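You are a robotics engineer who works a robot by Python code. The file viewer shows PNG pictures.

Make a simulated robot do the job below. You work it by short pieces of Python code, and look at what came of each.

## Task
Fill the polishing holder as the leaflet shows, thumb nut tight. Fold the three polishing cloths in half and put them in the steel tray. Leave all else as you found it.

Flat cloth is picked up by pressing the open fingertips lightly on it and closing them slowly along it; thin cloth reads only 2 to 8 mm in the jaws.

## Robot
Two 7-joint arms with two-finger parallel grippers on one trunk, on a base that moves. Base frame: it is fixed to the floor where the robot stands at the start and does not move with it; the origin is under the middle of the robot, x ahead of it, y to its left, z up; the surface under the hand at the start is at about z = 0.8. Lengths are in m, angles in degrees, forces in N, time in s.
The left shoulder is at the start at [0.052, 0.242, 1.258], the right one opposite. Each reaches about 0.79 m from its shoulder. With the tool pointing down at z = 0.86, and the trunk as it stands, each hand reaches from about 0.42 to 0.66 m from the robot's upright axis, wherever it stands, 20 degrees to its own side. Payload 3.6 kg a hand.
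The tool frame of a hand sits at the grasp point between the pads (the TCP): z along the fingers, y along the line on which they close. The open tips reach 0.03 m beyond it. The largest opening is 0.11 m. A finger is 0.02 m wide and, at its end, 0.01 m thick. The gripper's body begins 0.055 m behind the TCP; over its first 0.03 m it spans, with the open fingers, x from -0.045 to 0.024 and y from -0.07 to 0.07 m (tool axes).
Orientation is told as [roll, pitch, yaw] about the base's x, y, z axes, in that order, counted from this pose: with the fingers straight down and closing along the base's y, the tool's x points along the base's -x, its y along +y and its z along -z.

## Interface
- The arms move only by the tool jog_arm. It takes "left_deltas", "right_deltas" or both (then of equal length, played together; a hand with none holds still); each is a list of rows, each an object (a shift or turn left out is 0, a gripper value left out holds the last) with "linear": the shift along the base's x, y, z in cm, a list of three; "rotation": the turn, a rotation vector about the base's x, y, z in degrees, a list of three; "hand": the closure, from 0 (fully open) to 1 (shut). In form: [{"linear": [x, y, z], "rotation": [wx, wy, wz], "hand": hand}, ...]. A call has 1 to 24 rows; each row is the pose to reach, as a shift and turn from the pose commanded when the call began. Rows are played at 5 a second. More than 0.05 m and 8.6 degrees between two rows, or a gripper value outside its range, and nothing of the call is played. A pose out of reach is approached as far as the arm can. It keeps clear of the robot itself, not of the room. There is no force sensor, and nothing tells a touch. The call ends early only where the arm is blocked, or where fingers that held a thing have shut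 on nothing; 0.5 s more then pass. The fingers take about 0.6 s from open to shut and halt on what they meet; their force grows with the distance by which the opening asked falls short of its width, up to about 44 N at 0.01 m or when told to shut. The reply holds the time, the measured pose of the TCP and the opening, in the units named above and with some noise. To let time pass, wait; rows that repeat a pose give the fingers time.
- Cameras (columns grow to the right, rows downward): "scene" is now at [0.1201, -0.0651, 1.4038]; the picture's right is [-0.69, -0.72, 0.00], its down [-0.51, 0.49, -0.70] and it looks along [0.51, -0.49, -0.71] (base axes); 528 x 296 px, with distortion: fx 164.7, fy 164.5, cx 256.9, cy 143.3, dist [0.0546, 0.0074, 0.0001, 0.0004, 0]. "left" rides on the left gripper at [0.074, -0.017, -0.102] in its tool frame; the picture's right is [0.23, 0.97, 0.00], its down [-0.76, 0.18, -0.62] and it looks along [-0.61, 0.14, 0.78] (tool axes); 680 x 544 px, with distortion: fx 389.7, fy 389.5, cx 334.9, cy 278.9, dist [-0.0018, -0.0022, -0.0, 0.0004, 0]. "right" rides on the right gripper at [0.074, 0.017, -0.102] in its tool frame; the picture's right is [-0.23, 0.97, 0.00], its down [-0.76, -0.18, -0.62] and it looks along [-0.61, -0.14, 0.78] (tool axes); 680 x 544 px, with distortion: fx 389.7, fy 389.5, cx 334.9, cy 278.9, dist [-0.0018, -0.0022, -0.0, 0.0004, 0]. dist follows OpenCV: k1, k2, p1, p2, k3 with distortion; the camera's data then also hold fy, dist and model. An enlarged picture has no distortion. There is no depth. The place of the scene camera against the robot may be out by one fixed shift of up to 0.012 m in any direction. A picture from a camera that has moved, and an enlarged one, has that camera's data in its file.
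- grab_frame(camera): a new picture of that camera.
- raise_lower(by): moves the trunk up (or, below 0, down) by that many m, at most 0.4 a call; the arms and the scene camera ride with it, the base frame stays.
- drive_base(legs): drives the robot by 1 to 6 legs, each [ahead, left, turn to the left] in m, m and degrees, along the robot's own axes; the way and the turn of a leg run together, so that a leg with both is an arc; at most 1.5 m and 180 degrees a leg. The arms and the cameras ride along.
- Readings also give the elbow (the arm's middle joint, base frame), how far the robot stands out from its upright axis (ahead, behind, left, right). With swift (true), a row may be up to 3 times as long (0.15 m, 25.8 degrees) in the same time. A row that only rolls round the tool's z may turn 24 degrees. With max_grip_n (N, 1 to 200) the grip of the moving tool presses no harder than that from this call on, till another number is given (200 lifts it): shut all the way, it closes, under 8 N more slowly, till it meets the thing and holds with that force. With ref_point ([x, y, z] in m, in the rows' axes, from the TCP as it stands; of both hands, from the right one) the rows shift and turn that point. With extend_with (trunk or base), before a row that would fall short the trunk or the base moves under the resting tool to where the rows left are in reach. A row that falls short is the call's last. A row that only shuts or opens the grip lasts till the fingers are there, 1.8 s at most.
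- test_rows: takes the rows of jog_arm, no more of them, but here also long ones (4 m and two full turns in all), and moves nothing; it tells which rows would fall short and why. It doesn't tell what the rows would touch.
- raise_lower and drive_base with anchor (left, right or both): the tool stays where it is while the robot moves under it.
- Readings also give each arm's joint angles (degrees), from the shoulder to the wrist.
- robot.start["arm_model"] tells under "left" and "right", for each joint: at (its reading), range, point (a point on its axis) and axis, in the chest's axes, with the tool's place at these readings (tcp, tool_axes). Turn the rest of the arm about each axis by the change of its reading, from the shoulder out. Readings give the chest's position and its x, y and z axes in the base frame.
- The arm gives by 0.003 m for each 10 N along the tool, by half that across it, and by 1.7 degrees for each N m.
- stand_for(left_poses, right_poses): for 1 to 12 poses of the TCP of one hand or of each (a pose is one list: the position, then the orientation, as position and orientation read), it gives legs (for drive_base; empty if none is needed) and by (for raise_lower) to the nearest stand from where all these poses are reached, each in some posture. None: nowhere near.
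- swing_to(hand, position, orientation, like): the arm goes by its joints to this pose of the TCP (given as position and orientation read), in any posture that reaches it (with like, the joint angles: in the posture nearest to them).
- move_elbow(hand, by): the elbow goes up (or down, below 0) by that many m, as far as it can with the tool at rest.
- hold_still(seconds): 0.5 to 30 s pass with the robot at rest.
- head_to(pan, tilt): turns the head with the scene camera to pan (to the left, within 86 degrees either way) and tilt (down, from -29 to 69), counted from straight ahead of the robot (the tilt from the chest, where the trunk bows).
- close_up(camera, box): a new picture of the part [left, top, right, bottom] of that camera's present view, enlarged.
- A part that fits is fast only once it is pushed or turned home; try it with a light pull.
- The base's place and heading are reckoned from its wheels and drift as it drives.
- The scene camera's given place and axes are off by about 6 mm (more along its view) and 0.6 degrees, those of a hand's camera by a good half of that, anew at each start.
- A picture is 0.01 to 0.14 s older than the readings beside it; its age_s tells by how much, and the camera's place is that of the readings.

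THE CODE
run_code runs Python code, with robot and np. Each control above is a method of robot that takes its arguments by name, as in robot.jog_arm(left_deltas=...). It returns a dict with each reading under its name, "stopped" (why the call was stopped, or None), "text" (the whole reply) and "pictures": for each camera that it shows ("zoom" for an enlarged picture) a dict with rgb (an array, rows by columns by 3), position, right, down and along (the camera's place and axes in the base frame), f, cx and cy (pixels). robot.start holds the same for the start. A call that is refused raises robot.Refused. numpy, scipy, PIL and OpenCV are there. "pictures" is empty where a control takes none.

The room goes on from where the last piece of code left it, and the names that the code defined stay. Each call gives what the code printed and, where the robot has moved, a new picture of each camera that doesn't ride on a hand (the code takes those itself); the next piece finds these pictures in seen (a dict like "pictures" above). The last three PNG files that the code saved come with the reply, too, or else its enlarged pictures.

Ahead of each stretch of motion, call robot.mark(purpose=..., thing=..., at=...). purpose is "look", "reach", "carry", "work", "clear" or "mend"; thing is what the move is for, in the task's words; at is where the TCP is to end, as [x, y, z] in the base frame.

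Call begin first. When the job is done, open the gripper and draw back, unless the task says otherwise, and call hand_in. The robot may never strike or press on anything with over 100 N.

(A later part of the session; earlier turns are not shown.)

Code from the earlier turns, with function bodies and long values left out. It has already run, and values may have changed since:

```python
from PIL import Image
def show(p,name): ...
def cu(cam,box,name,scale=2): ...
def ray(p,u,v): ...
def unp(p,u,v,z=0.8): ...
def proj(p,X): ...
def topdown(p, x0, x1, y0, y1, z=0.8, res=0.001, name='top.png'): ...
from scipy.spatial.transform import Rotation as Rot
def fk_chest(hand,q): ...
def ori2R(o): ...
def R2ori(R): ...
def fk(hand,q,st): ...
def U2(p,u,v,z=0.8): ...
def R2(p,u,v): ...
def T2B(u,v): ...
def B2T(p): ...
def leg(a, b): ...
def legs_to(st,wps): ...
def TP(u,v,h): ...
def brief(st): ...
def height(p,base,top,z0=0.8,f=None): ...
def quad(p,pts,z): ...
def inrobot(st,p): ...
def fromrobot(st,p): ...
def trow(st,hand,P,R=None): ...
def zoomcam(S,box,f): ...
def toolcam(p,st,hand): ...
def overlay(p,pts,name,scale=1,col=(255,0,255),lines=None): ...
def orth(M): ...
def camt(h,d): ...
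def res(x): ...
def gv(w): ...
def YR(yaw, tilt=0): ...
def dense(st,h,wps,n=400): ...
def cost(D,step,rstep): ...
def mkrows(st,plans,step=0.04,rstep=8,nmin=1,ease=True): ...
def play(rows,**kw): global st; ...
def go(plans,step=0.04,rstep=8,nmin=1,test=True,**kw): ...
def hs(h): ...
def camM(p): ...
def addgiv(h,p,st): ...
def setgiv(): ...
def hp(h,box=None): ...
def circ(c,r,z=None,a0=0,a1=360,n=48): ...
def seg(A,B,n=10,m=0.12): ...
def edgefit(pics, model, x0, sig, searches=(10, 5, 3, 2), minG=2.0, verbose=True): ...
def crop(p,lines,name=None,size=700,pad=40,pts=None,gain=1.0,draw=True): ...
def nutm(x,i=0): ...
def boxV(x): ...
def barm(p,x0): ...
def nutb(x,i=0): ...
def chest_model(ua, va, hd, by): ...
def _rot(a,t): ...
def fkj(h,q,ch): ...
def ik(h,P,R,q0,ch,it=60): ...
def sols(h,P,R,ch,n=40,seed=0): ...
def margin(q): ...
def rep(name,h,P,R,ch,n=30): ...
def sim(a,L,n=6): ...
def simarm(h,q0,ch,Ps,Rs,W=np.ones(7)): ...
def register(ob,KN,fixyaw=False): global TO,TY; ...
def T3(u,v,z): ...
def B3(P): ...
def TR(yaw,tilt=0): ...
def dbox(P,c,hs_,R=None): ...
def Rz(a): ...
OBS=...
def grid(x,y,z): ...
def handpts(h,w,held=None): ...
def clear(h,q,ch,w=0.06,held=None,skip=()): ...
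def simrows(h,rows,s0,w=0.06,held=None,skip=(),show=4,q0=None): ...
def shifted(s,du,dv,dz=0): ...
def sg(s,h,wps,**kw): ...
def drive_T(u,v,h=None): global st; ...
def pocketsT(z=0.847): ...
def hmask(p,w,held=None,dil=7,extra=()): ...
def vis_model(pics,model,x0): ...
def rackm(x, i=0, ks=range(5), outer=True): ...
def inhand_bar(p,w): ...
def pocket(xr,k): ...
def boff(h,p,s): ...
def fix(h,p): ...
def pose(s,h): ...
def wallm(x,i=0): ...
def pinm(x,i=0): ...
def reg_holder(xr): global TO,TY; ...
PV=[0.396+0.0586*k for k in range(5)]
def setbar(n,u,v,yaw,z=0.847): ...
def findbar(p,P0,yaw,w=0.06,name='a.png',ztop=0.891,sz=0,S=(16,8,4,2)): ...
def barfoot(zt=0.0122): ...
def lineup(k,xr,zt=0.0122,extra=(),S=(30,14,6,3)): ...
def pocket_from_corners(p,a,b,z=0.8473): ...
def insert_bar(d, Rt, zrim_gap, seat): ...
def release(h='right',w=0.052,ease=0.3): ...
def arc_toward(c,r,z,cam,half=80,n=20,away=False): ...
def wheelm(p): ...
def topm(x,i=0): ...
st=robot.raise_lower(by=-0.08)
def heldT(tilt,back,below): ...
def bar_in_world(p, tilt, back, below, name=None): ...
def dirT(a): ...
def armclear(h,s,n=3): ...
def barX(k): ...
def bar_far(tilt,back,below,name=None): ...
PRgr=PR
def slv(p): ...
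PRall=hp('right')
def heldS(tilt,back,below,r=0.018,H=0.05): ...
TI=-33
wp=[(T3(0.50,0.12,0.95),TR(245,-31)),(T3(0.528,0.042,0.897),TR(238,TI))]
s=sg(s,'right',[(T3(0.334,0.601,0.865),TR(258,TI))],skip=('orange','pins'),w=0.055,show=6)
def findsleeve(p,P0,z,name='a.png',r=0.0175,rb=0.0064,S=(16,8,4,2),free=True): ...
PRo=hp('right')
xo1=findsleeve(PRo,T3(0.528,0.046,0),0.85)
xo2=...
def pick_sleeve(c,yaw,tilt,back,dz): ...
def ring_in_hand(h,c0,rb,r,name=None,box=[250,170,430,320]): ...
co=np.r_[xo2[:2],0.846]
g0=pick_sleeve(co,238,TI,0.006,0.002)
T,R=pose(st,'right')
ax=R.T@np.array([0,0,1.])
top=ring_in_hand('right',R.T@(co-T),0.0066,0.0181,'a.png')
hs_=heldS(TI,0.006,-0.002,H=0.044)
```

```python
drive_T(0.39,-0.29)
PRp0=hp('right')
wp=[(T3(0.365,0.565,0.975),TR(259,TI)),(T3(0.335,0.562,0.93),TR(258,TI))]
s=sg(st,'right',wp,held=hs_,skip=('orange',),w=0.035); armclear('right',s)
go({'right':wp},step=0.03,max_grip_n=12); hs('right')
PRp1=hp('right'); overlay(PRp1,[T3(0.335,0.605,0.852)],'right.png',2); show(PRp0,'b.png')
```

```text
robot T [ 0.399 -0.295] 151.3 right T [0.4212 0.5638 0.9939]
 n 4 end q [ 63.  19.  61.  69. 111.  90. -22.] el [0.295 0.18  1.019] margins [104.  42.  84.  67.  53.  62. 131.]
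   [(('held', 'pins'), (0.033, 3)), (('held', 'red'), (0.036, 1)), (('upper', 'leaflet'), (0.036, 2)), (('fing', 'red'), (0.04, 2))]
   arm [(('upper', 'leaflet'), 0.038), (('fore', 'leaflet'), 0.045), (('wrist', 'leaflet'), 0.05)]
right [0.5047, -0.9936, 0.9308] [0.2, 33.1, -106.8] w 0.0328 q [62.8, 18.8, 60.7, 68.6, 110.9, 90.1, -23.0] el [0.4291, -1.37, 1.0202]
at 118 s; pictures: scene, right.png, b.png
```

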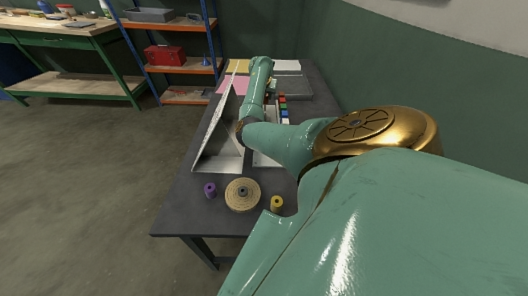

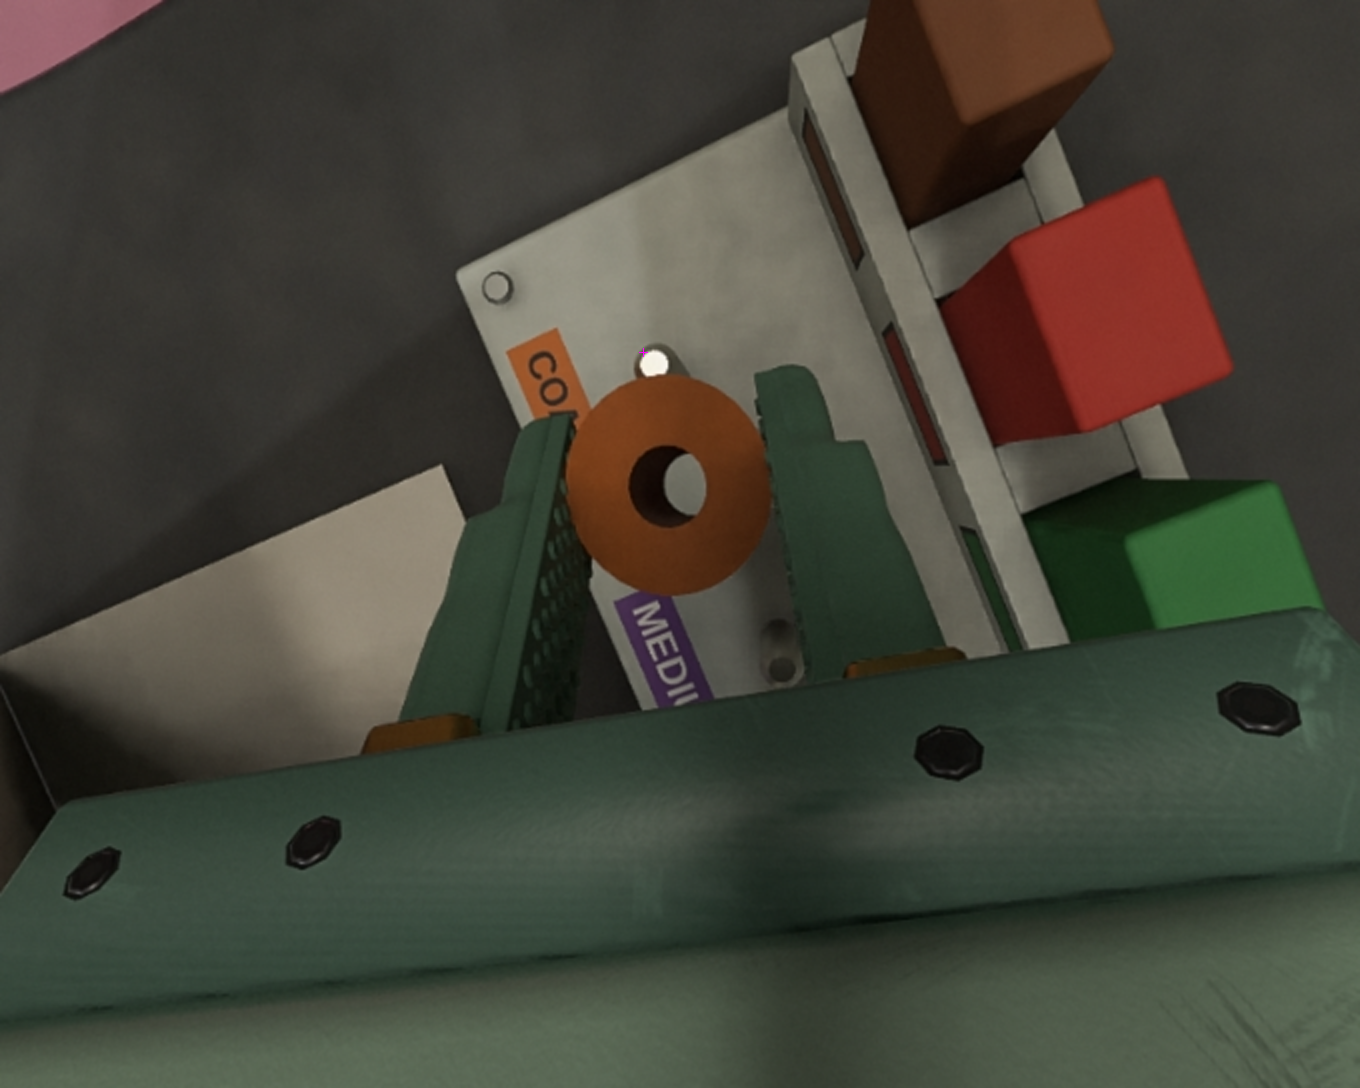

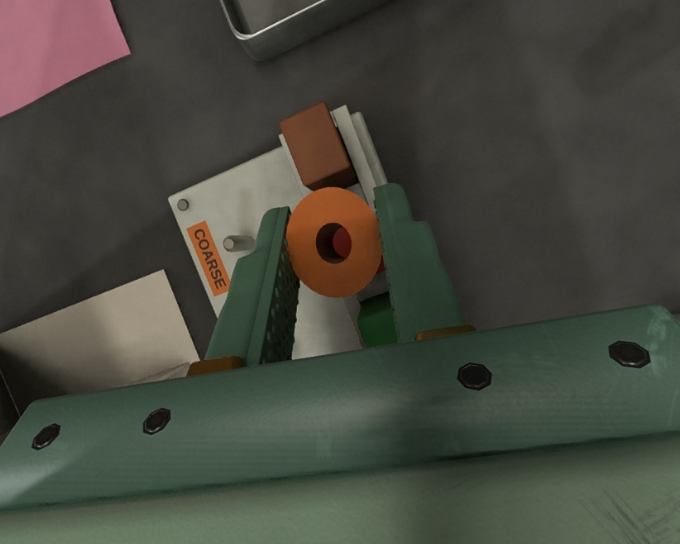

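```python
def tri(obs):
    A=np.zeros((3,3)); b=np.zeros(3)
    for p,(u,v) in obs:
        o,d=ray(p,u,v); M=np.eye(3)-np.outer(d,d); A+=M; b+=M@o
    X=np.linalg.solve(A,b); print('tri res',[np.round(proj(p,X)[0]-uv,1) for p,uv in obs]); return X
X=tri([(PRp0,(229.5,243)),(PRp1,(326.7,181.5))]); print(X,B3(X))
def boxat(p,X,w=110):
    u,v=proj(p,X)[0]; return [u-w/2,v-w*0.4,u+w/2,v+w*0.4]
pz=hp('right',boxat(PRp1,X)); xp=edgefit([pz],lambda x,i:[circ(x[:3],x[3],n=24)],[*X,0.0036],[.002,.002,0,.001],searches=(10,5,2)); print(B3(xp[:3]))
def sleeve_axis(top,ax,w,name=None,H=0.044):
    p=hp('right',[270,185,400,300]); R=p['R']; c=p['T']+R@top; e2=R[:,1]; e3=R@ax; e1=np.cross(e2,e3)
    def ell(c,a,b,a0=0,a1=360,n=30):
        t=np.radians(np.linspace(a0,a1,n))[:,None]; return c+a*np.cos(t)*e1+b*np.sin(t)*e2
    def m(x,i=0):
        ct=c+x[0]*e1+x[1]*e2; cb=ct-H*e3+x[2]*e1+x[3]*e2; a,b=x[4],x[5]
        return [ell(ct,a,b),ell(cb,a,b,215,325,16),ell(ct,a*2.742,b*2.742,-50,50,12),ell(ct,a*2.742,b*2.742,130,230,12)]
    k=w/0.036; x=edgefit([p],m,[0,0,0,0,0.0067,0.0066*k],[.002,.002,.001,.001,.0005,.0005],searches=(16,8,4,2))
    if name: crop(p,m(x),name,gain=1.4,pad=40)
    ct=c+x[0]*e1+x[1]*e2; cb=ct-H*e3+x[2]*e1+x[3]*e2
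    return R.T@(ct-p['T']),R.T@(cb-p['T'])
top0=YR(0,TI).T@np.array([-0.006,0,-0.002])
tp,ft=sleeve_axis(top0,ax,st['right_grip_width']+0.001,'a.png'); print(PRp1['R']@tp,PRp1['R']@ft)
crop(pz,[circ(xp[:3],xp[3],n=24)],'b.png',size=400)
```

```text
tri res [array([-0.2, -0.2]), array([0.2, 0.3])]
[ 0.5093 -0.9558  0.8537] [[0.3366 0.6005 0.8537]]
fit [ 0.5093 -0.956   0.8537  0.0035] n 21 med 0.2 in 1.0
[[0.3366 0.6004 0.8537]]
fit [ 0.0002 -0.0003  0.0001  0.0001  0.0065  0.0062] n 46 med 0.27 in 0.87
[ 0.0015  0.0057 -0.002 ] [ 0.0015  0.0054 -0.046 ]
at 118 s; pictures: a.png, b.png
```

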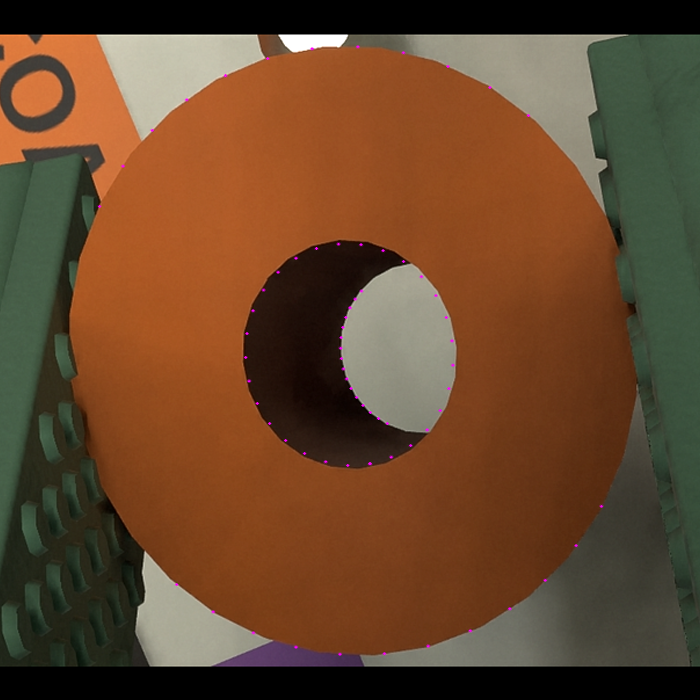

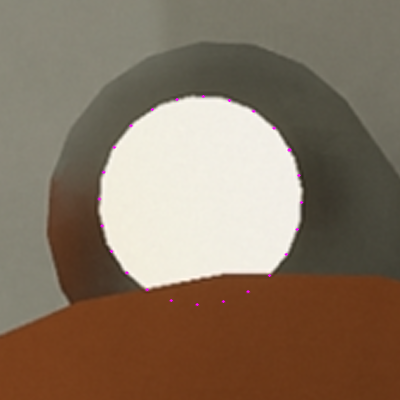

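```python
pin=xp[:3].copy(); Rt=TR(258,TI)
wp=[(pin-Rt@ft+[0,0,0.014]-0.008*dirT(90),Rt),(pin-Rt@ft+[0,0,0.005],Rt)]
go({'right':wp},step=0.02); hs('right')
pz=hp('right',[290,200,390,280]); foot=pz['T']+pz['R']@ft; print(pin-foot)
overlay(dict(pz,rgb=np.clip(pz['rgb']*1.6,0,255).astype(np.uint8)),[pin,foot],'a.png',1,lines=[circ(pin,0.0035)])
```

```text
right [0.5076, -0.961, 0.905] [-0.3, 32.9, -107.6] w 0.0328 q [64.8, 25.5, 61.0, 52.2, 114.1, 79.7, -12.8] el [0.454, -1.348, 1.0381]
[ 0.0003 -0.0001 -0.0055]
at 119 s; pictures: scene, a.png
```

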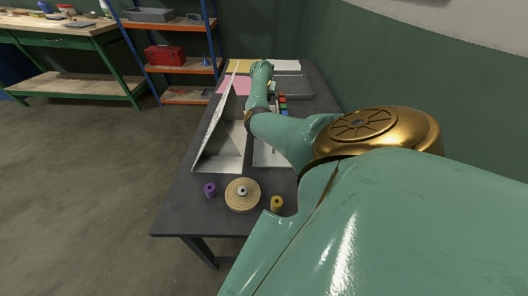

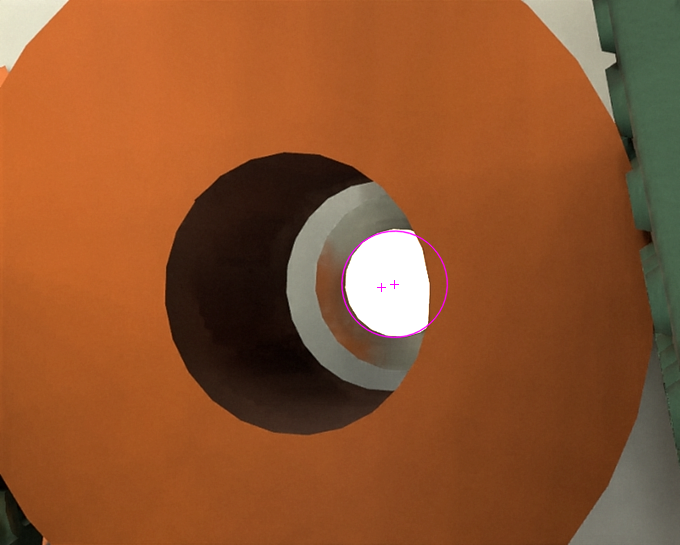

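```python
robot.mark(purpose='work',thing='orange sleeve',at=[pin[0],pin[1],0.86])
T0,_=pose(st,'right')
play({'right_deltas':[{'linear':[0.04,0,z]} for z in (-0.4,-0.9,-1.6,-2.5,-3.4,-4.1,-4.55,-4.8)]})
T1,R1=pose(st,'right'); print(T1-T0,T1,Rot.from_matrix(R1@Rt.T).as_rotvec(degrees=True)); hs('right')
pz=hp('right',[270,185,400,300]); Image.fromarray(np.clip(pz['rgb']*1.6,0,255).astype(np.uint8)).save('a.png')
```

```text
[ 0.0003  0.0001 -0.0437] [ 0.5081 -0.9612  0.8615] [ 0.5505  0.0487 -0.3087]
right [0.5081, -0.9609, 0.8614] [-0.3, 33.6, -107.6] w 0.0349 q [61.9, 26.2, 63.2, 46.0, 116.9, 71.0, -6.4] el [0.4641, -1.3501, 1.027]
at 121 s; pictures: scene, a.png
```

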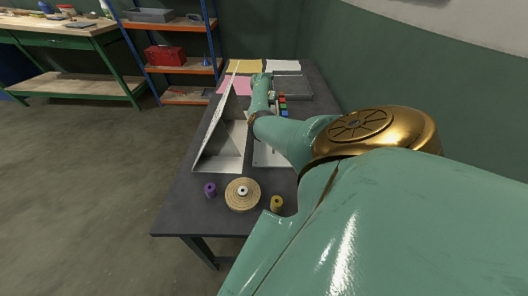

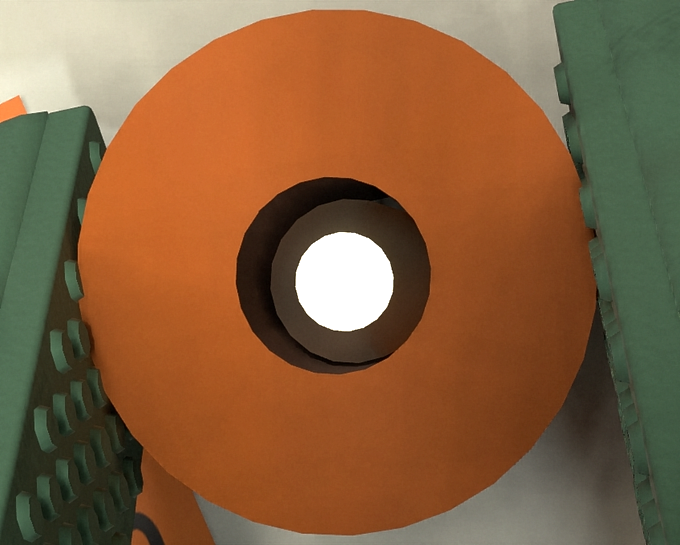

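```python
play({'right_deltas':[{'linear':[0,0,z]} for z in (0.4,0.7)]})
T2,R2_=pose(st,'right'); print(T2-T1); hs('right')
pz2=hp('right',[270,185,400,300])
for p_ in (pz,pz2):
    x=edgefit([p_],lambda x,i:[circ(x[:3],0.0035,n=24)],pin,[.002,.002,.004],searches=(14,6,2)); 
    x=edgefit([p_],lambda x,i:[circ(x[:3],0.0066,n=24),circ(x[:3],0.0181,n=36)],p_['T']+p_['R']@tp,[.002,.002,.004],searches=(10,6,2))
```

```text
[0.0007 0.0001 0.0024]
right [0.5087, -0.9609, 0.8638] [-0.2, 33.1, -107.6] w 0.0349 q [62.1, 26.1, 63.1, 46.6, 116.6, 72.1, -7.3] el [0.464, -1.3503, 1.028]
fit [ 0.5096 -0.956   0.8549] n 25 med 0.19 in 1.0
fit [ 0.5095 -0.9554  0.8585] n 47 med 0.82 in 0.57
fit [ 0.5096 -0.956   0.8551] n 25 med 0.06 in 1.0
fit [ 0.5102 -0.9554  0.8608] n 48 med 0.69 in 0.65
at 122 s; pictures: scene, 321_zoom.png
```

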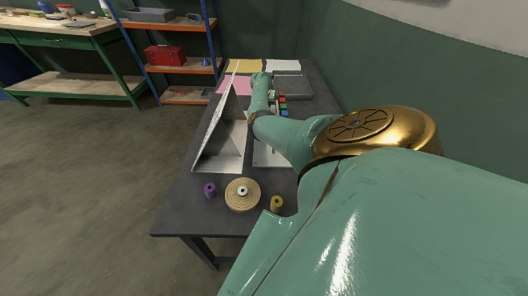

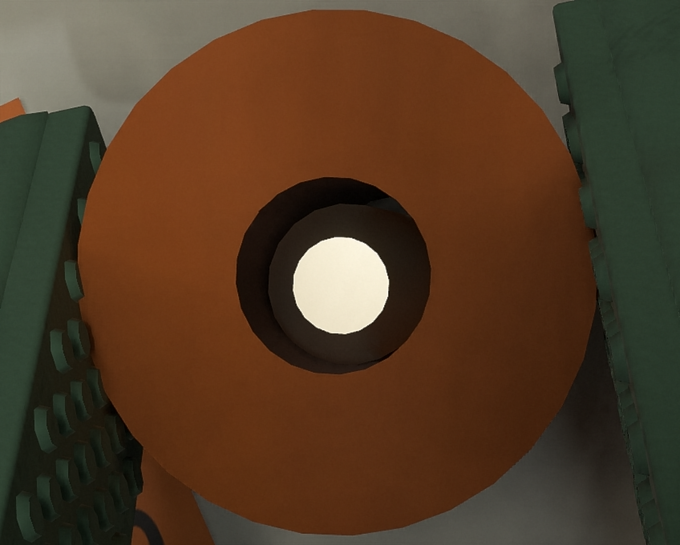

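```python
play({'right_deltas':[{'linear':[-0.04,0,-0.32]}]})
robot.mark(purpose='clear',thing='orange sleeve',at=list(T3(0.335,0.56,0.95)))
release(w=0.052,ease=0.1)
OBS['orange']=((0.336,0.60,0.837),(0.018,0.018,0.023),None)
T,R=pose(st,'right')
wp=[(T+[0,0,0.025]-0.006*dirT(78),TR(258,TI),gv(0.054)),(T3(0.335,0.565,0.945),TR(260,TI),gv(0.06)),(T3(0.35,0.53,0.985),TR(266,TI),gv(0.062))]
s=sg(st,'right',wp); armclear('right',s)
go({'right':wp}); hs('right'); print(B3(st['right_elbow'])); PRs1=hp('right'); show(PRs1,'b.png')
def test_from(s0,wps):
    # test rows as if the robot stood as in s0 (same arm posture as now)
    return robot.test_rows(**mkrows(s0,{'right':wps}))['text']
for v0 in (-0.365,):
    s0=shifted(st,-0.01,v0+0.295); print(B2T(s0['robot x, y, heading']))
    wp1=[(T3(0.35,0.30,1.0),TR(275,TI)),(T3(0.30,0.13,0.97),TR(290,TI)),(T3(0.2,0.09,0.92),TR(298,TI)),(T3(0.158,0.10,0.895),TR(300,TI))]
    s=sg(s0,'right',wp1); armclear('right',s); print(test_from(s0,wp1))
    s=sg(s,'right',[(T3(0.158,0.10,0.848),TR(300,TI))],skip=('purple',)); armclear('right',s)
    s=sg(s,'right',[(T3(0.165,0.10,0.89),TR(300,TI)),(T3(0.27,0.11,0.95),TR(290,TI)),(T3(0.345,0.28,1.0),TR(272,TI)),(T3(0.338,0.42,0.97),TR(262,TI)),(T3(0.333,0.475,0.93),TR(258,TI))],skip=('purple',),held=hs_,w=0.035); armclear('right',s)
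    s=sg(s,'right',[(T3(0.334,0.51,0.905),TR(258,TI)),(T3(0.334,0.51,0.861),TR(258,TI))],skip=('purple','pins'),w=0.05); armclear('right',s)
```

```text
n 5 end q [ 64.  16.  61.  85. 108. 105. -46.] el [0.28  0.172 1.022] margins [106.  39.  84.  47.  48.  59. 126.]
   [(('fing', 'orange'), (0.008, 0)), (('body', 'green'), (0.015, 0)), (('fing', 'rack'), (0.018, 0)), (('body', 'red'), (0.02, 0))]
   arm [(('upper', 'leaflet'), 0.025), (('fore', 'leaflet'), 0.034), (('wrist', 'leaflet'), 0.083)]
right [0.5154, -1.0271, 0.9851] [-0.2, 33.0, -99.3] w 0.0603 q [63.4, 16.2, 60.1, 84.8, 108.2, 105.9, -45.6] el [0.4169, -1.3769, 1.02]
[[0.2828 0.1728 1.02  ]]
[ 0.3889 -0.3653]
 n 14 end q [ 30. -51.  40. 135. 113.  92. -56.] el [ 0.239 -0.271  0.991] margins [ 96. -30.  81. -12.  51.  29.  70.]
   [(('fing', 'purple'), (0.023, 13)), (('fore', 'leaflet'), (0.03, 0)), (('fing', 'tan'), (0.038, 13)), (('cam', 'leaflet'), (0.04, 13))]
   arm [(('cam', 'leaflet'), 0.04), (('wrist', 'leaflet'), 0.092), (('wrist', 'purple'), 0.117)]
right hand would fall short: row 7, 8, 9, 10, 11, 12, 13, 14 (row 7: joint 4 at its end (1 is at the shoulder); short by 0.016 m and 1.0 degrees; another posture of the arm reaches the last pose; with extend_with the robot looks for a place from which the rows are in reach)
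 n 2 end q [ 24. -50.  41. 130. 122.  84. -50.] el [ 0.258 -0.273  0.974] margins [ 90. -28. 106.  10.  42.  74. 118.]
   [(('fing', 'tan'), (0.012, 1)), (('fing', 'table'), (0.017, 1)), (('body', 'tan'), (0.036, 1)), (('cam', 'leaflet'), (0.039, 0))]
   arm [(('cam', 'leaflet'), 0.04), (('wrist', 'purple'), 0.073), (('wrist', 'tan'), 0.073)]
 n 16 end q [ 58.  17.  59.  75. 113.  95. -25.] el [0.289 0.099 1.001] margins [ 91. -28.  84. -11.  44.  33.  80.]
   [(('held', 'table'), (0.011, 0)), (('fing', 'tan'), (0.025, 0)), (('held', 'tan'), (0.026, 1)), (('held', 'spindle'), (0.027, 9))]
   arm [(('fore', 'leaflet'), 0.043), (('wrist', 'leaflet'), 0.047), (('upper', 'leaflet'), 0.073)]
 n 4 end q [ 57.  23.  61.  55. 120.  77. -11.] el [0.316 0.12  1.006] margins [110.  42.  86.  53.  44.  71. 148.]
   [(('body', 'blue'), (0.014, 3)), (('body', 'green'), (0.021, 3)), (('fing', 'rack'), (0.023, 3)), (('body', 'white'), (0.024, 3))]
   arm [(('wrist', 'leaflet'), 0.054), (('fore', 'spindle'), 0.055), (('wrist', 'blue'), 0.06)]
at 125 s; pictures: scene, b.png
```

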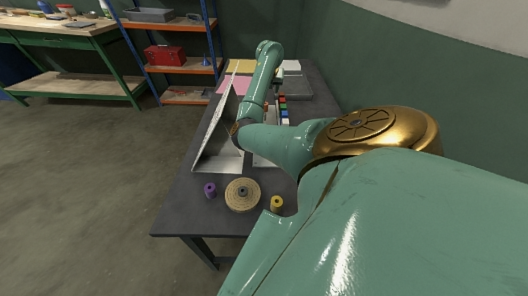

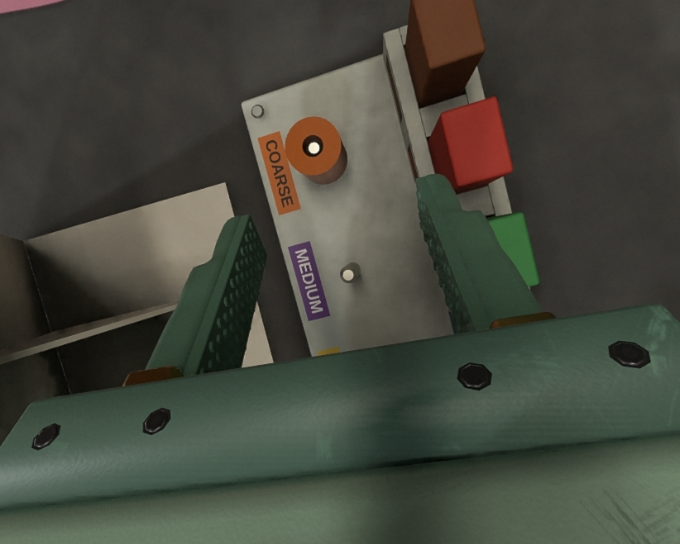

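```python
for u0,v0 in ((0.37,-0.50),(0.33,-0.54)):
    s0=shifted(st,u0-0.399,v0+0.295); print(B2T(s0['robot x, y, heading']),B3(s0['right_position']))
    wp1=[(T3(0.27,0.15,0.97),TR(280,TI)),(T3(0.19,0.09,0.925),TR(290,TI)),(T3(0.157,0.10,0.897),TR(292,TI))]
    s=sg(s0,'right',wp1); armclear('right',s); print(test_from(s0,wp1+[(T3(0.158,0.10,0.848),TR(292,TI))]))
    s=sg(s,'right',[(T3(0.158,0.10,0.848),TR(292,TI))],skip=('purple',)); armclear('right',s)
    dv=-0.36-v0; du=0.385-u0
    s=sg(s,'right',[(T3(0.165,0.10,0.89),TR(292,TI)),(T3(0.27,0.13,0.96),TR(280,TI)),(T3(0.36-du,0.48-dv,0.995),TR(262,TI))],skip=('purple',),held=hs_,w=0.035); armclear('right',s)
    s=shifted(s,du,dv); armclear('right',s)
    s=sg(s,'right',[(T3(0.335,0.48,0.93),TR(258,TI))],skip=('purple',),held=hs_,w=0.035); armclear('right',s)
```

```text
[ 0.3699 -0.5003] [[0.3202 0.3251 0.9851]]
 n 10 end q [ 43. -25.  49. 119. 114. 104. -54.] el [ 0.206 -0.264  0.946] margins [107.  -3.  86.  15.  50.  41.  99.]
   [(('body', 'leaflet'), (0.02, 3)), (('fing', 'purple'), (0.025, 9)), (('fing', 'spindle'), (0.031, 1)), (('fing', 'tan'), (0.039, 9))]
   arm [(('cam', 'leaflet'), 0.042), (('wrist', 'leaflet'), 0.096), (('wrist', 'purple'), 0.119)]
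every row is in reach
 n 2 end q [ 37. -25.  50. 114. 122.  94. -47.] el [ 0.225 -0.274  0.931] margins [103.  -2.  97.  26.  42.  63. 119.]
   [(('fing', 'tan'), (0.011, 1)), (('fing', 'table'), (0.017, 1)), (('body', 'tan'), (0.036, 1)), (('cam', 'leaflet'), (0.042, 0))]
   arm [(('cam', 'leaflet'), 0.044), (('wrist', 'purple'), 0.074), (('wrist', 'tan'), 0.075)]
 n 12 end q [ 63.  21.  59.  81. 108. 106. -42.] el [ 0.271 -0.016  1.027] margins [104.  -2.  86.  15.  43.  39.  99.]
   [(('held', 'table'), (0.01, 0)), (('held', 'spindle'), (0.022, 9)), (('fing', 'tan'), (0.023, 0)), (('held', 'tan'), (0.027, 1))]
   arm [(('fore', 'leaflet'), 0.066), (('wrist', 'leaflet'), 0.075), (('wrist', 'spindle'), 0.13)]
   arm [(('fore', 'leaflet'), 0.041), (('upper', 'leaflet'), 0.046), (('wrist', 'leaflet'), 0.09)]
 n 2 end q [ 59.  17.  60.  76. 112.  95. -27.] el [0.283 0.104 1.002] margins [108.  40.  87.  64.  52.  61. 134.]
   [(('held', 'pins'), (0.032, 1)), (('fore', 'leaflet'), (0.04, 0)), (('fing', 'green'), (0.043, 1)), (('fing', 'blue'), (0.043, 1))]
   arm [(('fore', 'leaflet'), 0.041), (('wrist', 'leaflet'), 0.049), (('upper', 'leaflet'), 0.066)]
[ 0.3299 -0.5403] [[0.2802 0.2851 0.9851]]
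 n 9 end q [ 46. -19.  57. 117. 117. 107. -63.] el [ 0.167 -0.262  0.946] margins [107.   4.  84.  18.  47.  38.  92.]
   [(('body', 'leaflet'), (-0.001, 0)), (('wrist', 'leaflet'), (0.019, 0)), (('fing', 'purple'), (0.025, 8)), (('fing', 'leaflet'), (0.036, 0))]
   arm [(('cam', 'leaflet'), 0.042), (('wrist', 'leaflet'), 0.096), (('wrist', 'purple'), 0.119)]
every row is in reach
 n 2 end q [ 42. -20.  59. 112. 126.  96. -56.] el [ 0.183 -0.275  0.932] margins [108.   3.  88.  28.  38.  60. 111.]
   [(('fing', 'tan'), (0.011, 1)), (('fing', 'table'), (0.017, 1)), (('body', 'tan'), (0.036, 1)), (('cam', 'leaflet'), (0.042, 0))]
   arm [(('cam', 'leaflet'), 0.044), (('wrist', 'purple'), 0.074), (('wrist', 'tan'), 0.075)]
 n 10 end q [ 63.  21.  59.  81. 108. 106. -42.] el [ 0.231 -0.056  1.027] margins [107.   4.  84.  20.  40.  37.  95.]
   [(('held', 'table'), (0.011, 0)), (('body', 'leaflet'), (0.012, 9)), (('fing', 'tan'), (0.024, 0)), (('held', 'tan'), (0.026, 1))]
   arm [(('wrist', 'leaflet'), 0.039), (('fore', 'leaflet'), 0.053), (('cam', 'leaflet'), 0.099)]
   arm [(('fore', 'leaflet'), 0.041), (('upper', 'leaflet'), 0.046), (('wrist', 'leaflet'), 0.09)]
 n 2 end q [ 59.  17.  60.  76. 112.  95. -27.] el [0.283 0.104 1.002] margins [108.  40.  87.  64.  52.  61. 134.]
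   [(('held', 'pins'), (0.032, 1)), (('fore', 'leaflet'), (0.04, 0)), (('fing', 'green'), (0.043, 1)), (('fing', 'blue'), (0.043, 1))]
   arm [(('fore', 'leaflet'), 0.041), (('wrist', 'leaflet'), 0.049), (('upper', 'leaflet'), 0.066)]
at 125 s; pictures: scene
```

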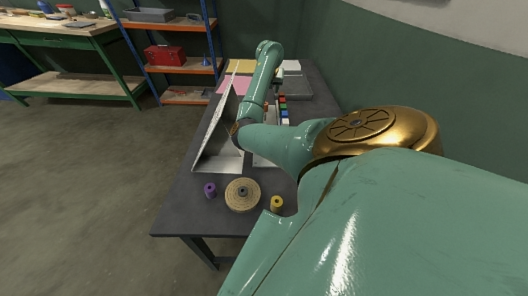

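```python
robot.mark(purpose='reach',thing='purple sleeve',at=list(T3(0.157,0.10,0.848)))
drive_T(0.39,-0.535)
wp1=[(T3(0.32,0.16,0.975),TR(275,TI)),(T3(0.24,0.09,0.935),TR(287,TI)),(T3(0.156,0.102,0.897),TR(292,TI))]
s=sg(st,'right',wp1); armclear('right',s)
print(robot.test_rows(**mkrows(st,{'right':wp1+[(T3(0.157,0.10,0.848),TR(292,TI))]}))['text'])
```

```text
robot T [ 0.391 -0.526] 151.5 right T [0.3356 0.2936 0.9859]
 n 10 end q [ 47. -21.  50. 110. 115. 101. -51.] el [ 0.217 -0.264  0.954] margins [107.   2.  85.  17.  49.  41.  99.]
   [(('fing', 'purple'), (0.025, 9)), (('fing', 'spindle'), (0.031, 0)), (('fing', 'tan'), (0.039, 9)), (('cam', 'leaflet'), (0.04, 9))]
   arm [(('cam', 'leaflet'), 0.04), (('wrist', 'leaflet'), 0.094), (('wrist', 'purple'), 0.118)]
every row is in reach
at 127 s; pictures: scene
```

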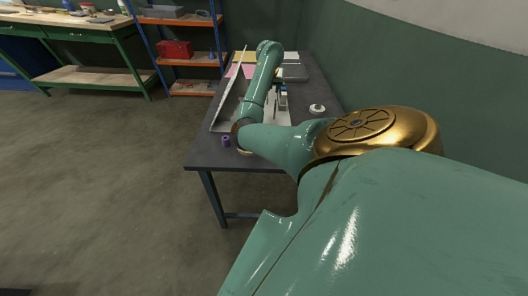

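```python
PRsp1=hp('right')
go({'right':wp1}); hs('right'); print(B3(st['right_elbow']))
PRpu=hp('right'); xpu=findsleeve(PRpu,T3(0.155,0.106,0),0.846,S=(24,12,4,2)); print(B3(xpu[:3]))
Image.fromarray(np.hstack([PRsp1['rgb'],PRpu['rgb']])).save('b.png')
```

```text
right [0.2844, -1.4353, 0.8963] [0.2, 33.0, -73.4] w 0.0603 q [36.4, -10.0, 35.8, 109.9, 118.5, 111.7, -42.0] el [0.3701, -1.7811, 0.9137]
[[ 0.2728 -0.234   0.9137]]
fit [ 0.2868 -1.4299  0.846  -0.      0.0122] n 46 med 0.43 in 0.87
[[0.158  0.1082 0.846 ]]
at 130 s; pictures: scene, a.png, b.png
```

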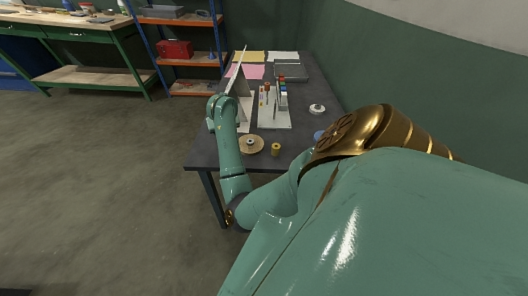

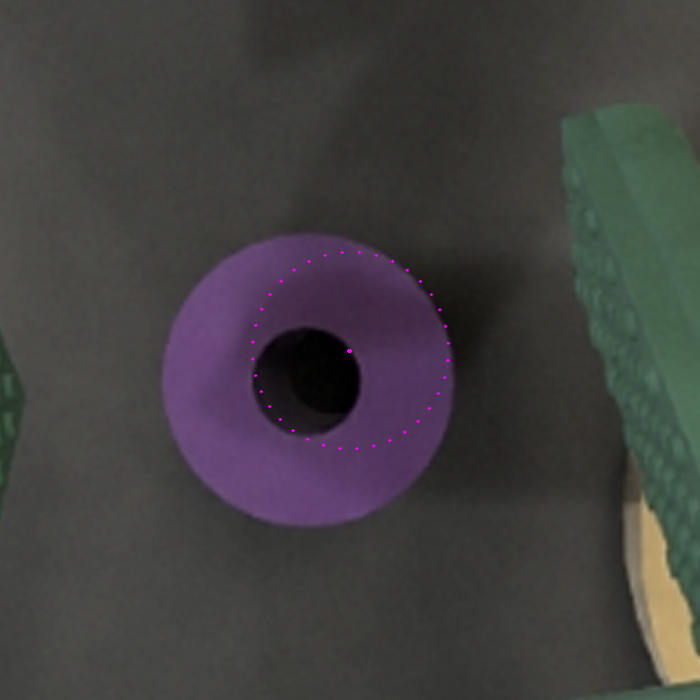

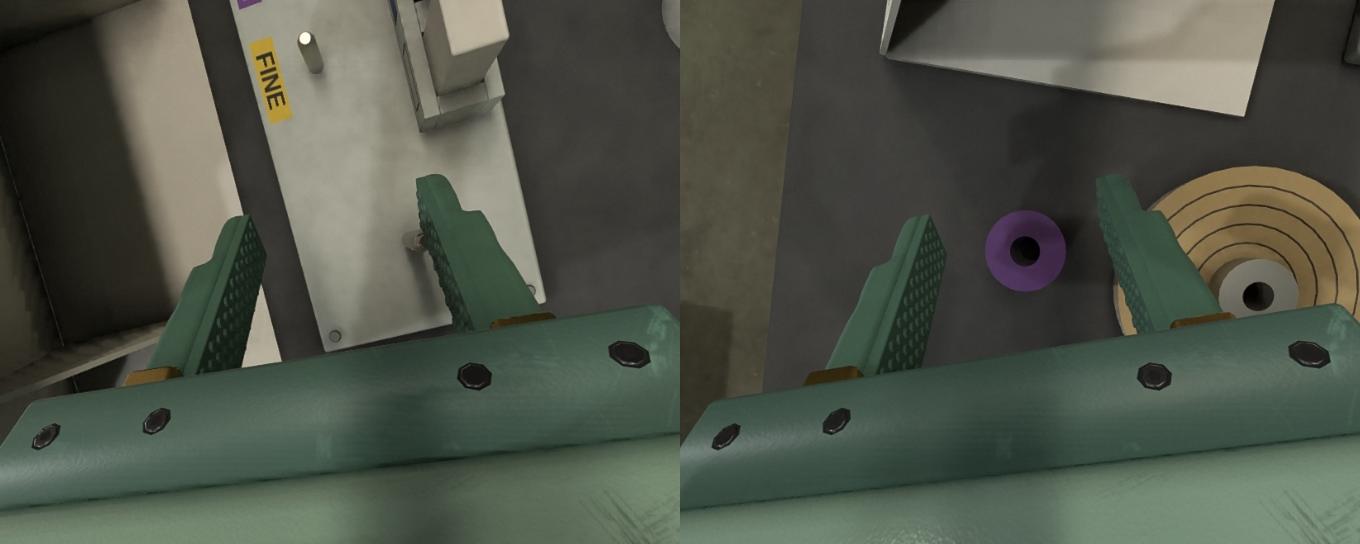

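```python
xpu=findsleeve(PRpu,unp(PRpu,345,250,0.846),0.846,r=0.0181,rb=0.0066,S=(6,3,2),free=False); print(B3(xpu[:3]))
c_=unp(PRpu,578,296,0.835); hmask(PRpu,0.06)
def wm2(x,i=0): return [circ(x[:3],x[3],n=20),circ(x[:3],x[4],n=30),circ(x[:3],x[5],x[2]-x[6],n=60)]
x0=[*c_,0.0064,0.0168,0.062,0.014]
xtn=edgefit([PRpu],vis_model([PRpu],wm2,x0),x0,[.003,.003,0.004,0,0,.004,0.001],searches=(6,3,2)); print(B3(xtn[:3]),np.linalg.norm(xtn[:2]-xpu[:2]))
crop(PRpu,wm2(xtn),'b.png')
```

```text
fit [ 0.282  -1.4341  0.8474  0.0066  0.0181] n 62 med 0.02 in 1.0
[[0.1536 0.1036 0.8474]]
fit [ 0.3877 -1.4446  0.8355  0.0064  0.0168  0.0597  0.0145] n 31 med 0.12 in 0.97
[[0.2598 0.1028 0.8355]] 0.10623036292819878
at 130 s; pictures: a.png, b.png
```

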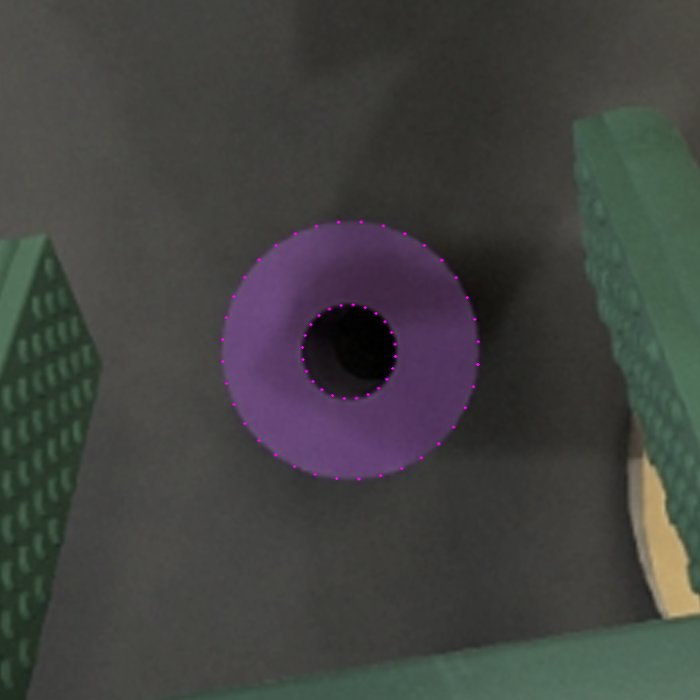

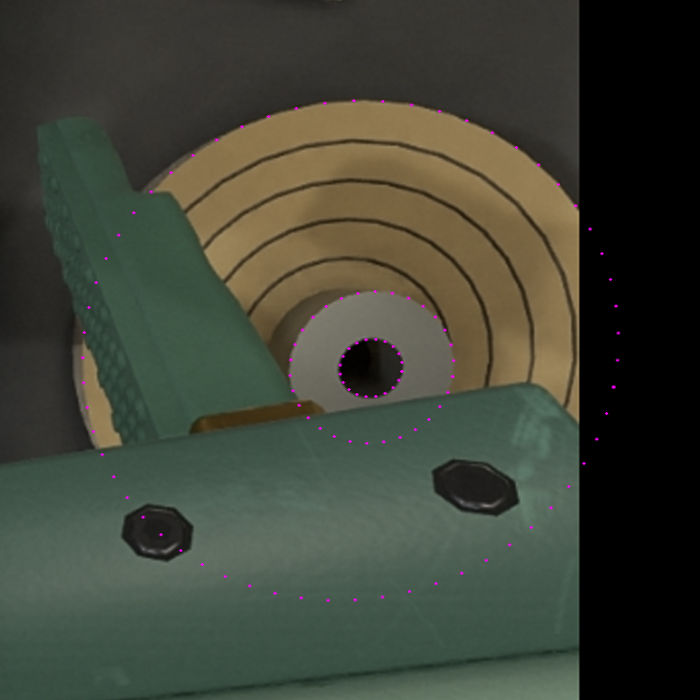

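```python
OBS['tan']=((0.26,0.103,0.812),(0.058,0.058,0.01),None)
pinM=unp(PRs1,348,275,0.854); print(B3(pinM))
cpu=np.r_[xpu[:2],0.847]; g0=cpu-0.006*dirT(112)
go({'right':[(g0+[0,0,0.024],TR(292,TI),gv(0.053)),(g0+[0,0,0.002],TR(292,TI))]},step=0.018)
play({'right_deltas':[{'hand':1.0}]},max_grip_n=12); hs('right')
T,R=pose(st,'right'); ax=R.T@np.array([0,0,1.])
robot.mark(purpose='carry',thing='purple sleeve',at=[pinM[0],pinM[1],0.861])
wp=[(g0+[0,0,0.045]+0.005*dirT(0),TR(292,TI)),(T3(0.28,0.12,0.955),TR(280,TI)),(T3(0.37,0.22,0.995),TR(268,TI)),(T3(0.385,0.335,1.0),TR(262,TI))]
s=sg(st,'right',wp,skip=('purple',),held=hs_,w=0.035); armclear('right',s)
go({'right':wp}); hs('right'); print(B3(st['right_elbow'])); armclear('right',shifted(st,0,0.16))
PRsp2=hp('right'); show(PRsp2,'b.png')
```

```text
[[0.3367 0.515  0.854 ]]
right [0.2836, -1.4395, 0.849] [-0.2, 33.0, -73.1] w 0.0337 q [32.2, -11.7, 37.4, 106.3, 126.1, 100.7, -35.6] el [0.383, -1.7991, 0.9041]
 n 13 end q [ 58.  31.  53.  74. 118. 109. -37.] el [ 0.34  -0.023  1.026] margins [ 99.  12.  93.  20.  40.  23. 105.]
   [(('held', 'table'), (0.012, 0)), (('fing', 'tan'), (0.025, 0)), (('held', 'spindle'), (0.026, 10)), (('fing', 'table'), (0.03, 0))]
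   arm [(('fore', 'leaflet'), 0.115), (('wrist', 'leaflet'), 0.115), (('wrist', 'spindle'), 0.133)]
right [0.5328, -1.2255, 0.9993] [0.1, 33.2, -102.9] w 0.0337 q [58.5, 30.3, 53.3, 74.2, 117.1, 108.7, -37.4] el [0.453, -1.5781, 1.0249]
[[ 0.337  -0.0243  1.0249]]
   arm [(('upper', 'leaflet'), 0.083), (('fore', 'leaflet'), 0.085), (('fore', 'spindle'), 0.111)]
at 137 s; pictures: scene, b.png
```

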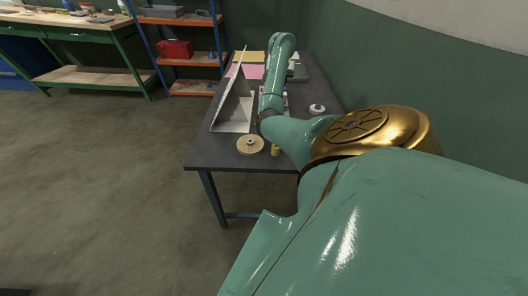

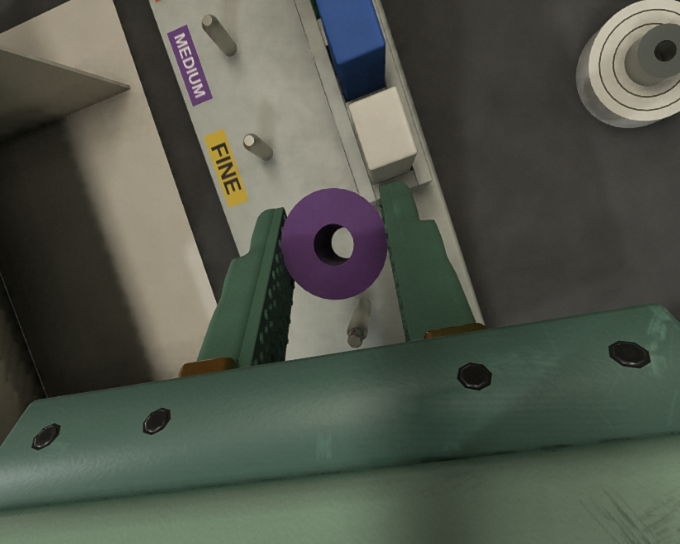

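```python
drive_T(0.39,-0.365)
PR=hp('right'); pinF=unp(PRsp2,250.5,141.5,0.854); print(B3(pinF),B3(unp(PRsp2,207.5,21,0.854)))
overlay(PR,[pinM,pinF,pin],'right.png',2)
tp,ft=sleeve_axis(top0,ax,st['right_grip_width']+0.001,'a.png'); print(PR['R']@tp,PR['R']@ft)
```

```text
robot T [ 0.38  -0.367] 151.1 right T [0.3863 0.494  0.9999]
[[0.3356 0.4285 0.854 ]] [[0.3349 0.5139 0.854 ]]
fit [ 0.0006 -0.0004  0.0001 -0.0001  0.0066  0.0065] n 50 med 0.41 in 0.82
[ 0.0009  0.0053 -0.002 ] [ 0.0011  0.0054 -0.046 ]
at 139 s; pictures: scene, right.png, a.png
```

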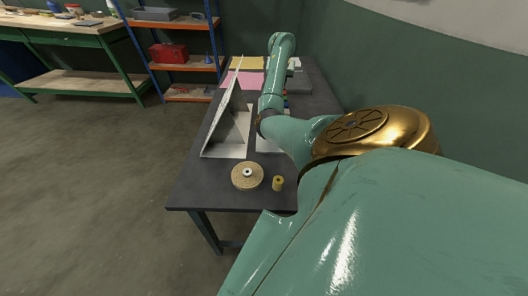

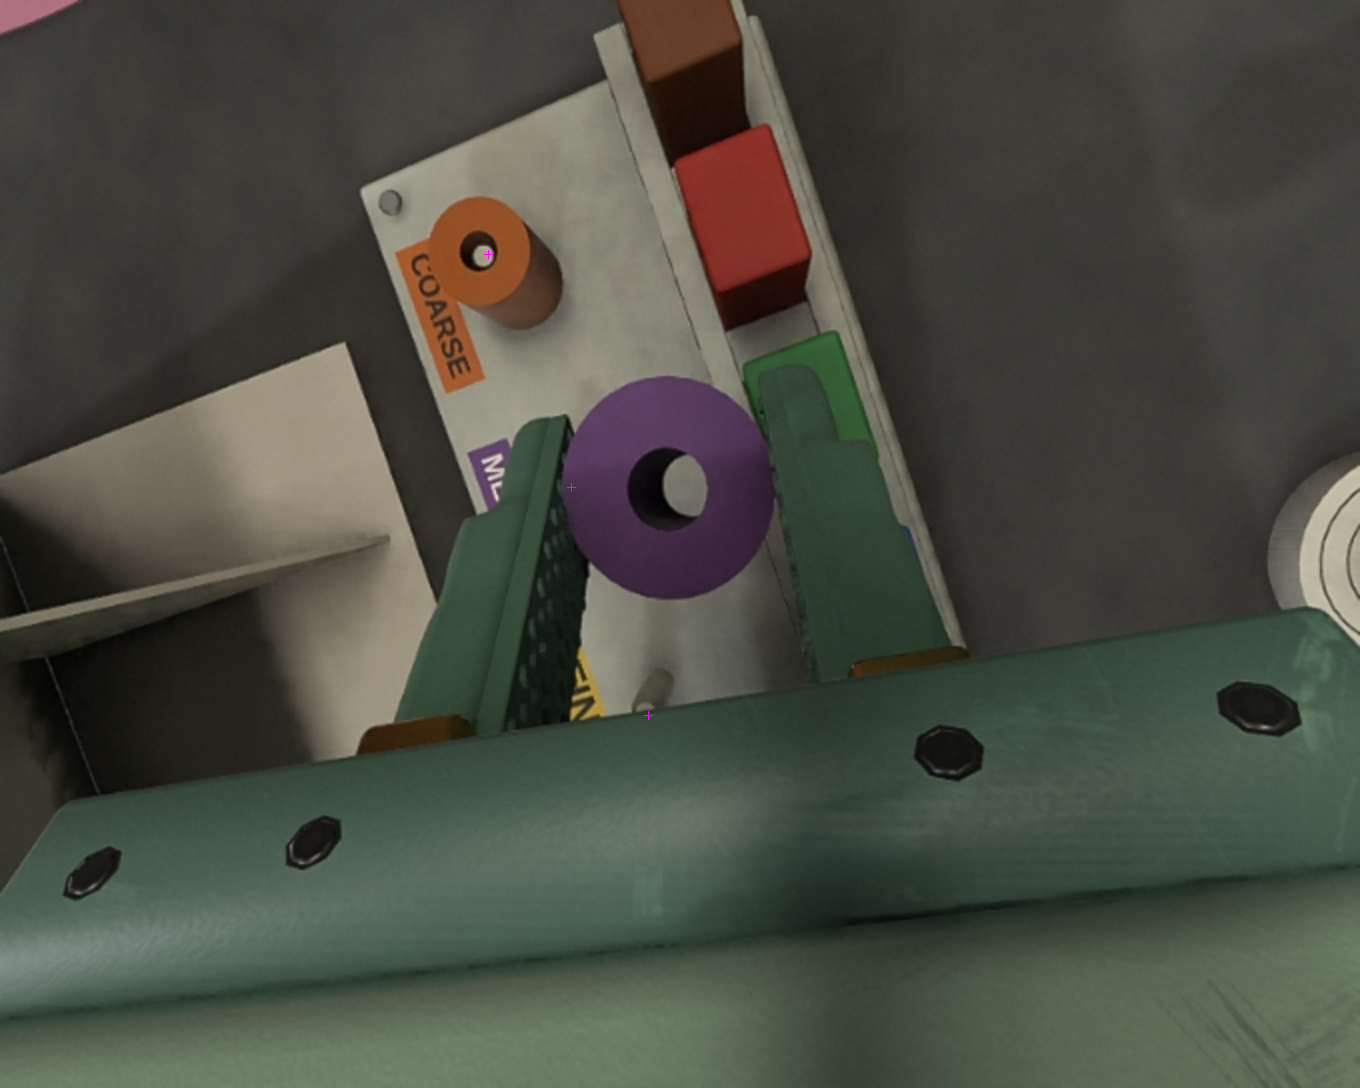

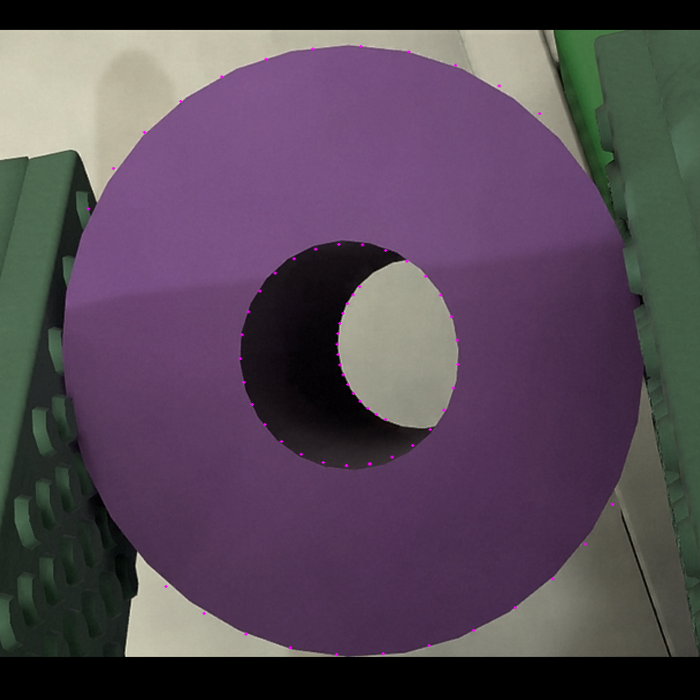

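```python
pc=U2(PR,483.5,256,0.854); pf=U2(PR,644,712,0.854); pinM=(pc+pf)/2; print(B3(np.array([pc,pinM,pf])))
Rt=TR(258,TI)
wp=[(pinM-Rt@ft+[0,0,0.06]+0.012*dirT(0)-0.005*dirT(90),Rt),(pinM-Rt@ft+[0,0,0.025],Rt),(pinM-Rt@ft+[0,0,0.005],Rt)]
s=sg(st,'right',wp,skip=('purple',),held=hs_,w=0.035); armclear('right',s)
go({'right':wp},step=0.03); hs('right')
def pin_through(pin0,ft,name='a.png',r=0.0035):
    pz=hp('right',[290,200,390,280]); foot=pz['T']+pz['R']@ft
    a=np.degrees(np.arctan2(*(pz['R'][:,1])[1::-1]))
    m=lambda x,i=0:[circ(x[:3],r,None,a+85,a+275,24)]
    x=edgefit([pz],m,pin0,[.002,.002,0],searches=(22,10,4,2))
    overlay(dict(pz,rgb=np.clip(pz['rgb']*1.6,0,255).astype(np.uint8)),[x,foot],name,1,lines=[circ(x,r)])
    print('pin-foot',x-foot); return x,x-foot
pinM,d=pin_through(pinM,ft)
```

```text
[[0.3349 0.6001 0.854 ]
 [0.3347 0.5151 0.854 ]
 [0.3345 0.4302 0.854 ]]
 n 4 end q [ 57.  27.  54.  58. 122.  87. -13.] el [0.324 0.123 1.014] margins [110.  50.  93.  56.  42.  57. 138.]
   [(('held', 'pins'), (0.007, 3)), (('fing', 'pins'), (0.027, 3)), (('body', 'blue'), (0.033, 3)), (('body', 'white'), (0.035, 3))]
   arm [(('wrist', 'leaflet'), 0.046), (('fore', 'leaflet'), 0.054), (('fore', 'spindle'), 0.079)]
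right [0.4992, -1.0457, 0.9048] [0.3, 33.0, -106.8] w 0.0337 q [57.7, 26.5, 54.3, 57.8, 121.1, 86.4, -14.0] el [0.4529, -1.4298, 1.0151]
fit [ 0.5003 -1.0406  0.854 ] n 25 med 0.23 in 1.0
pin-foot [-0.0004  0.0001 -0.0047]
at 141 s; pictures: scene, a.png
```

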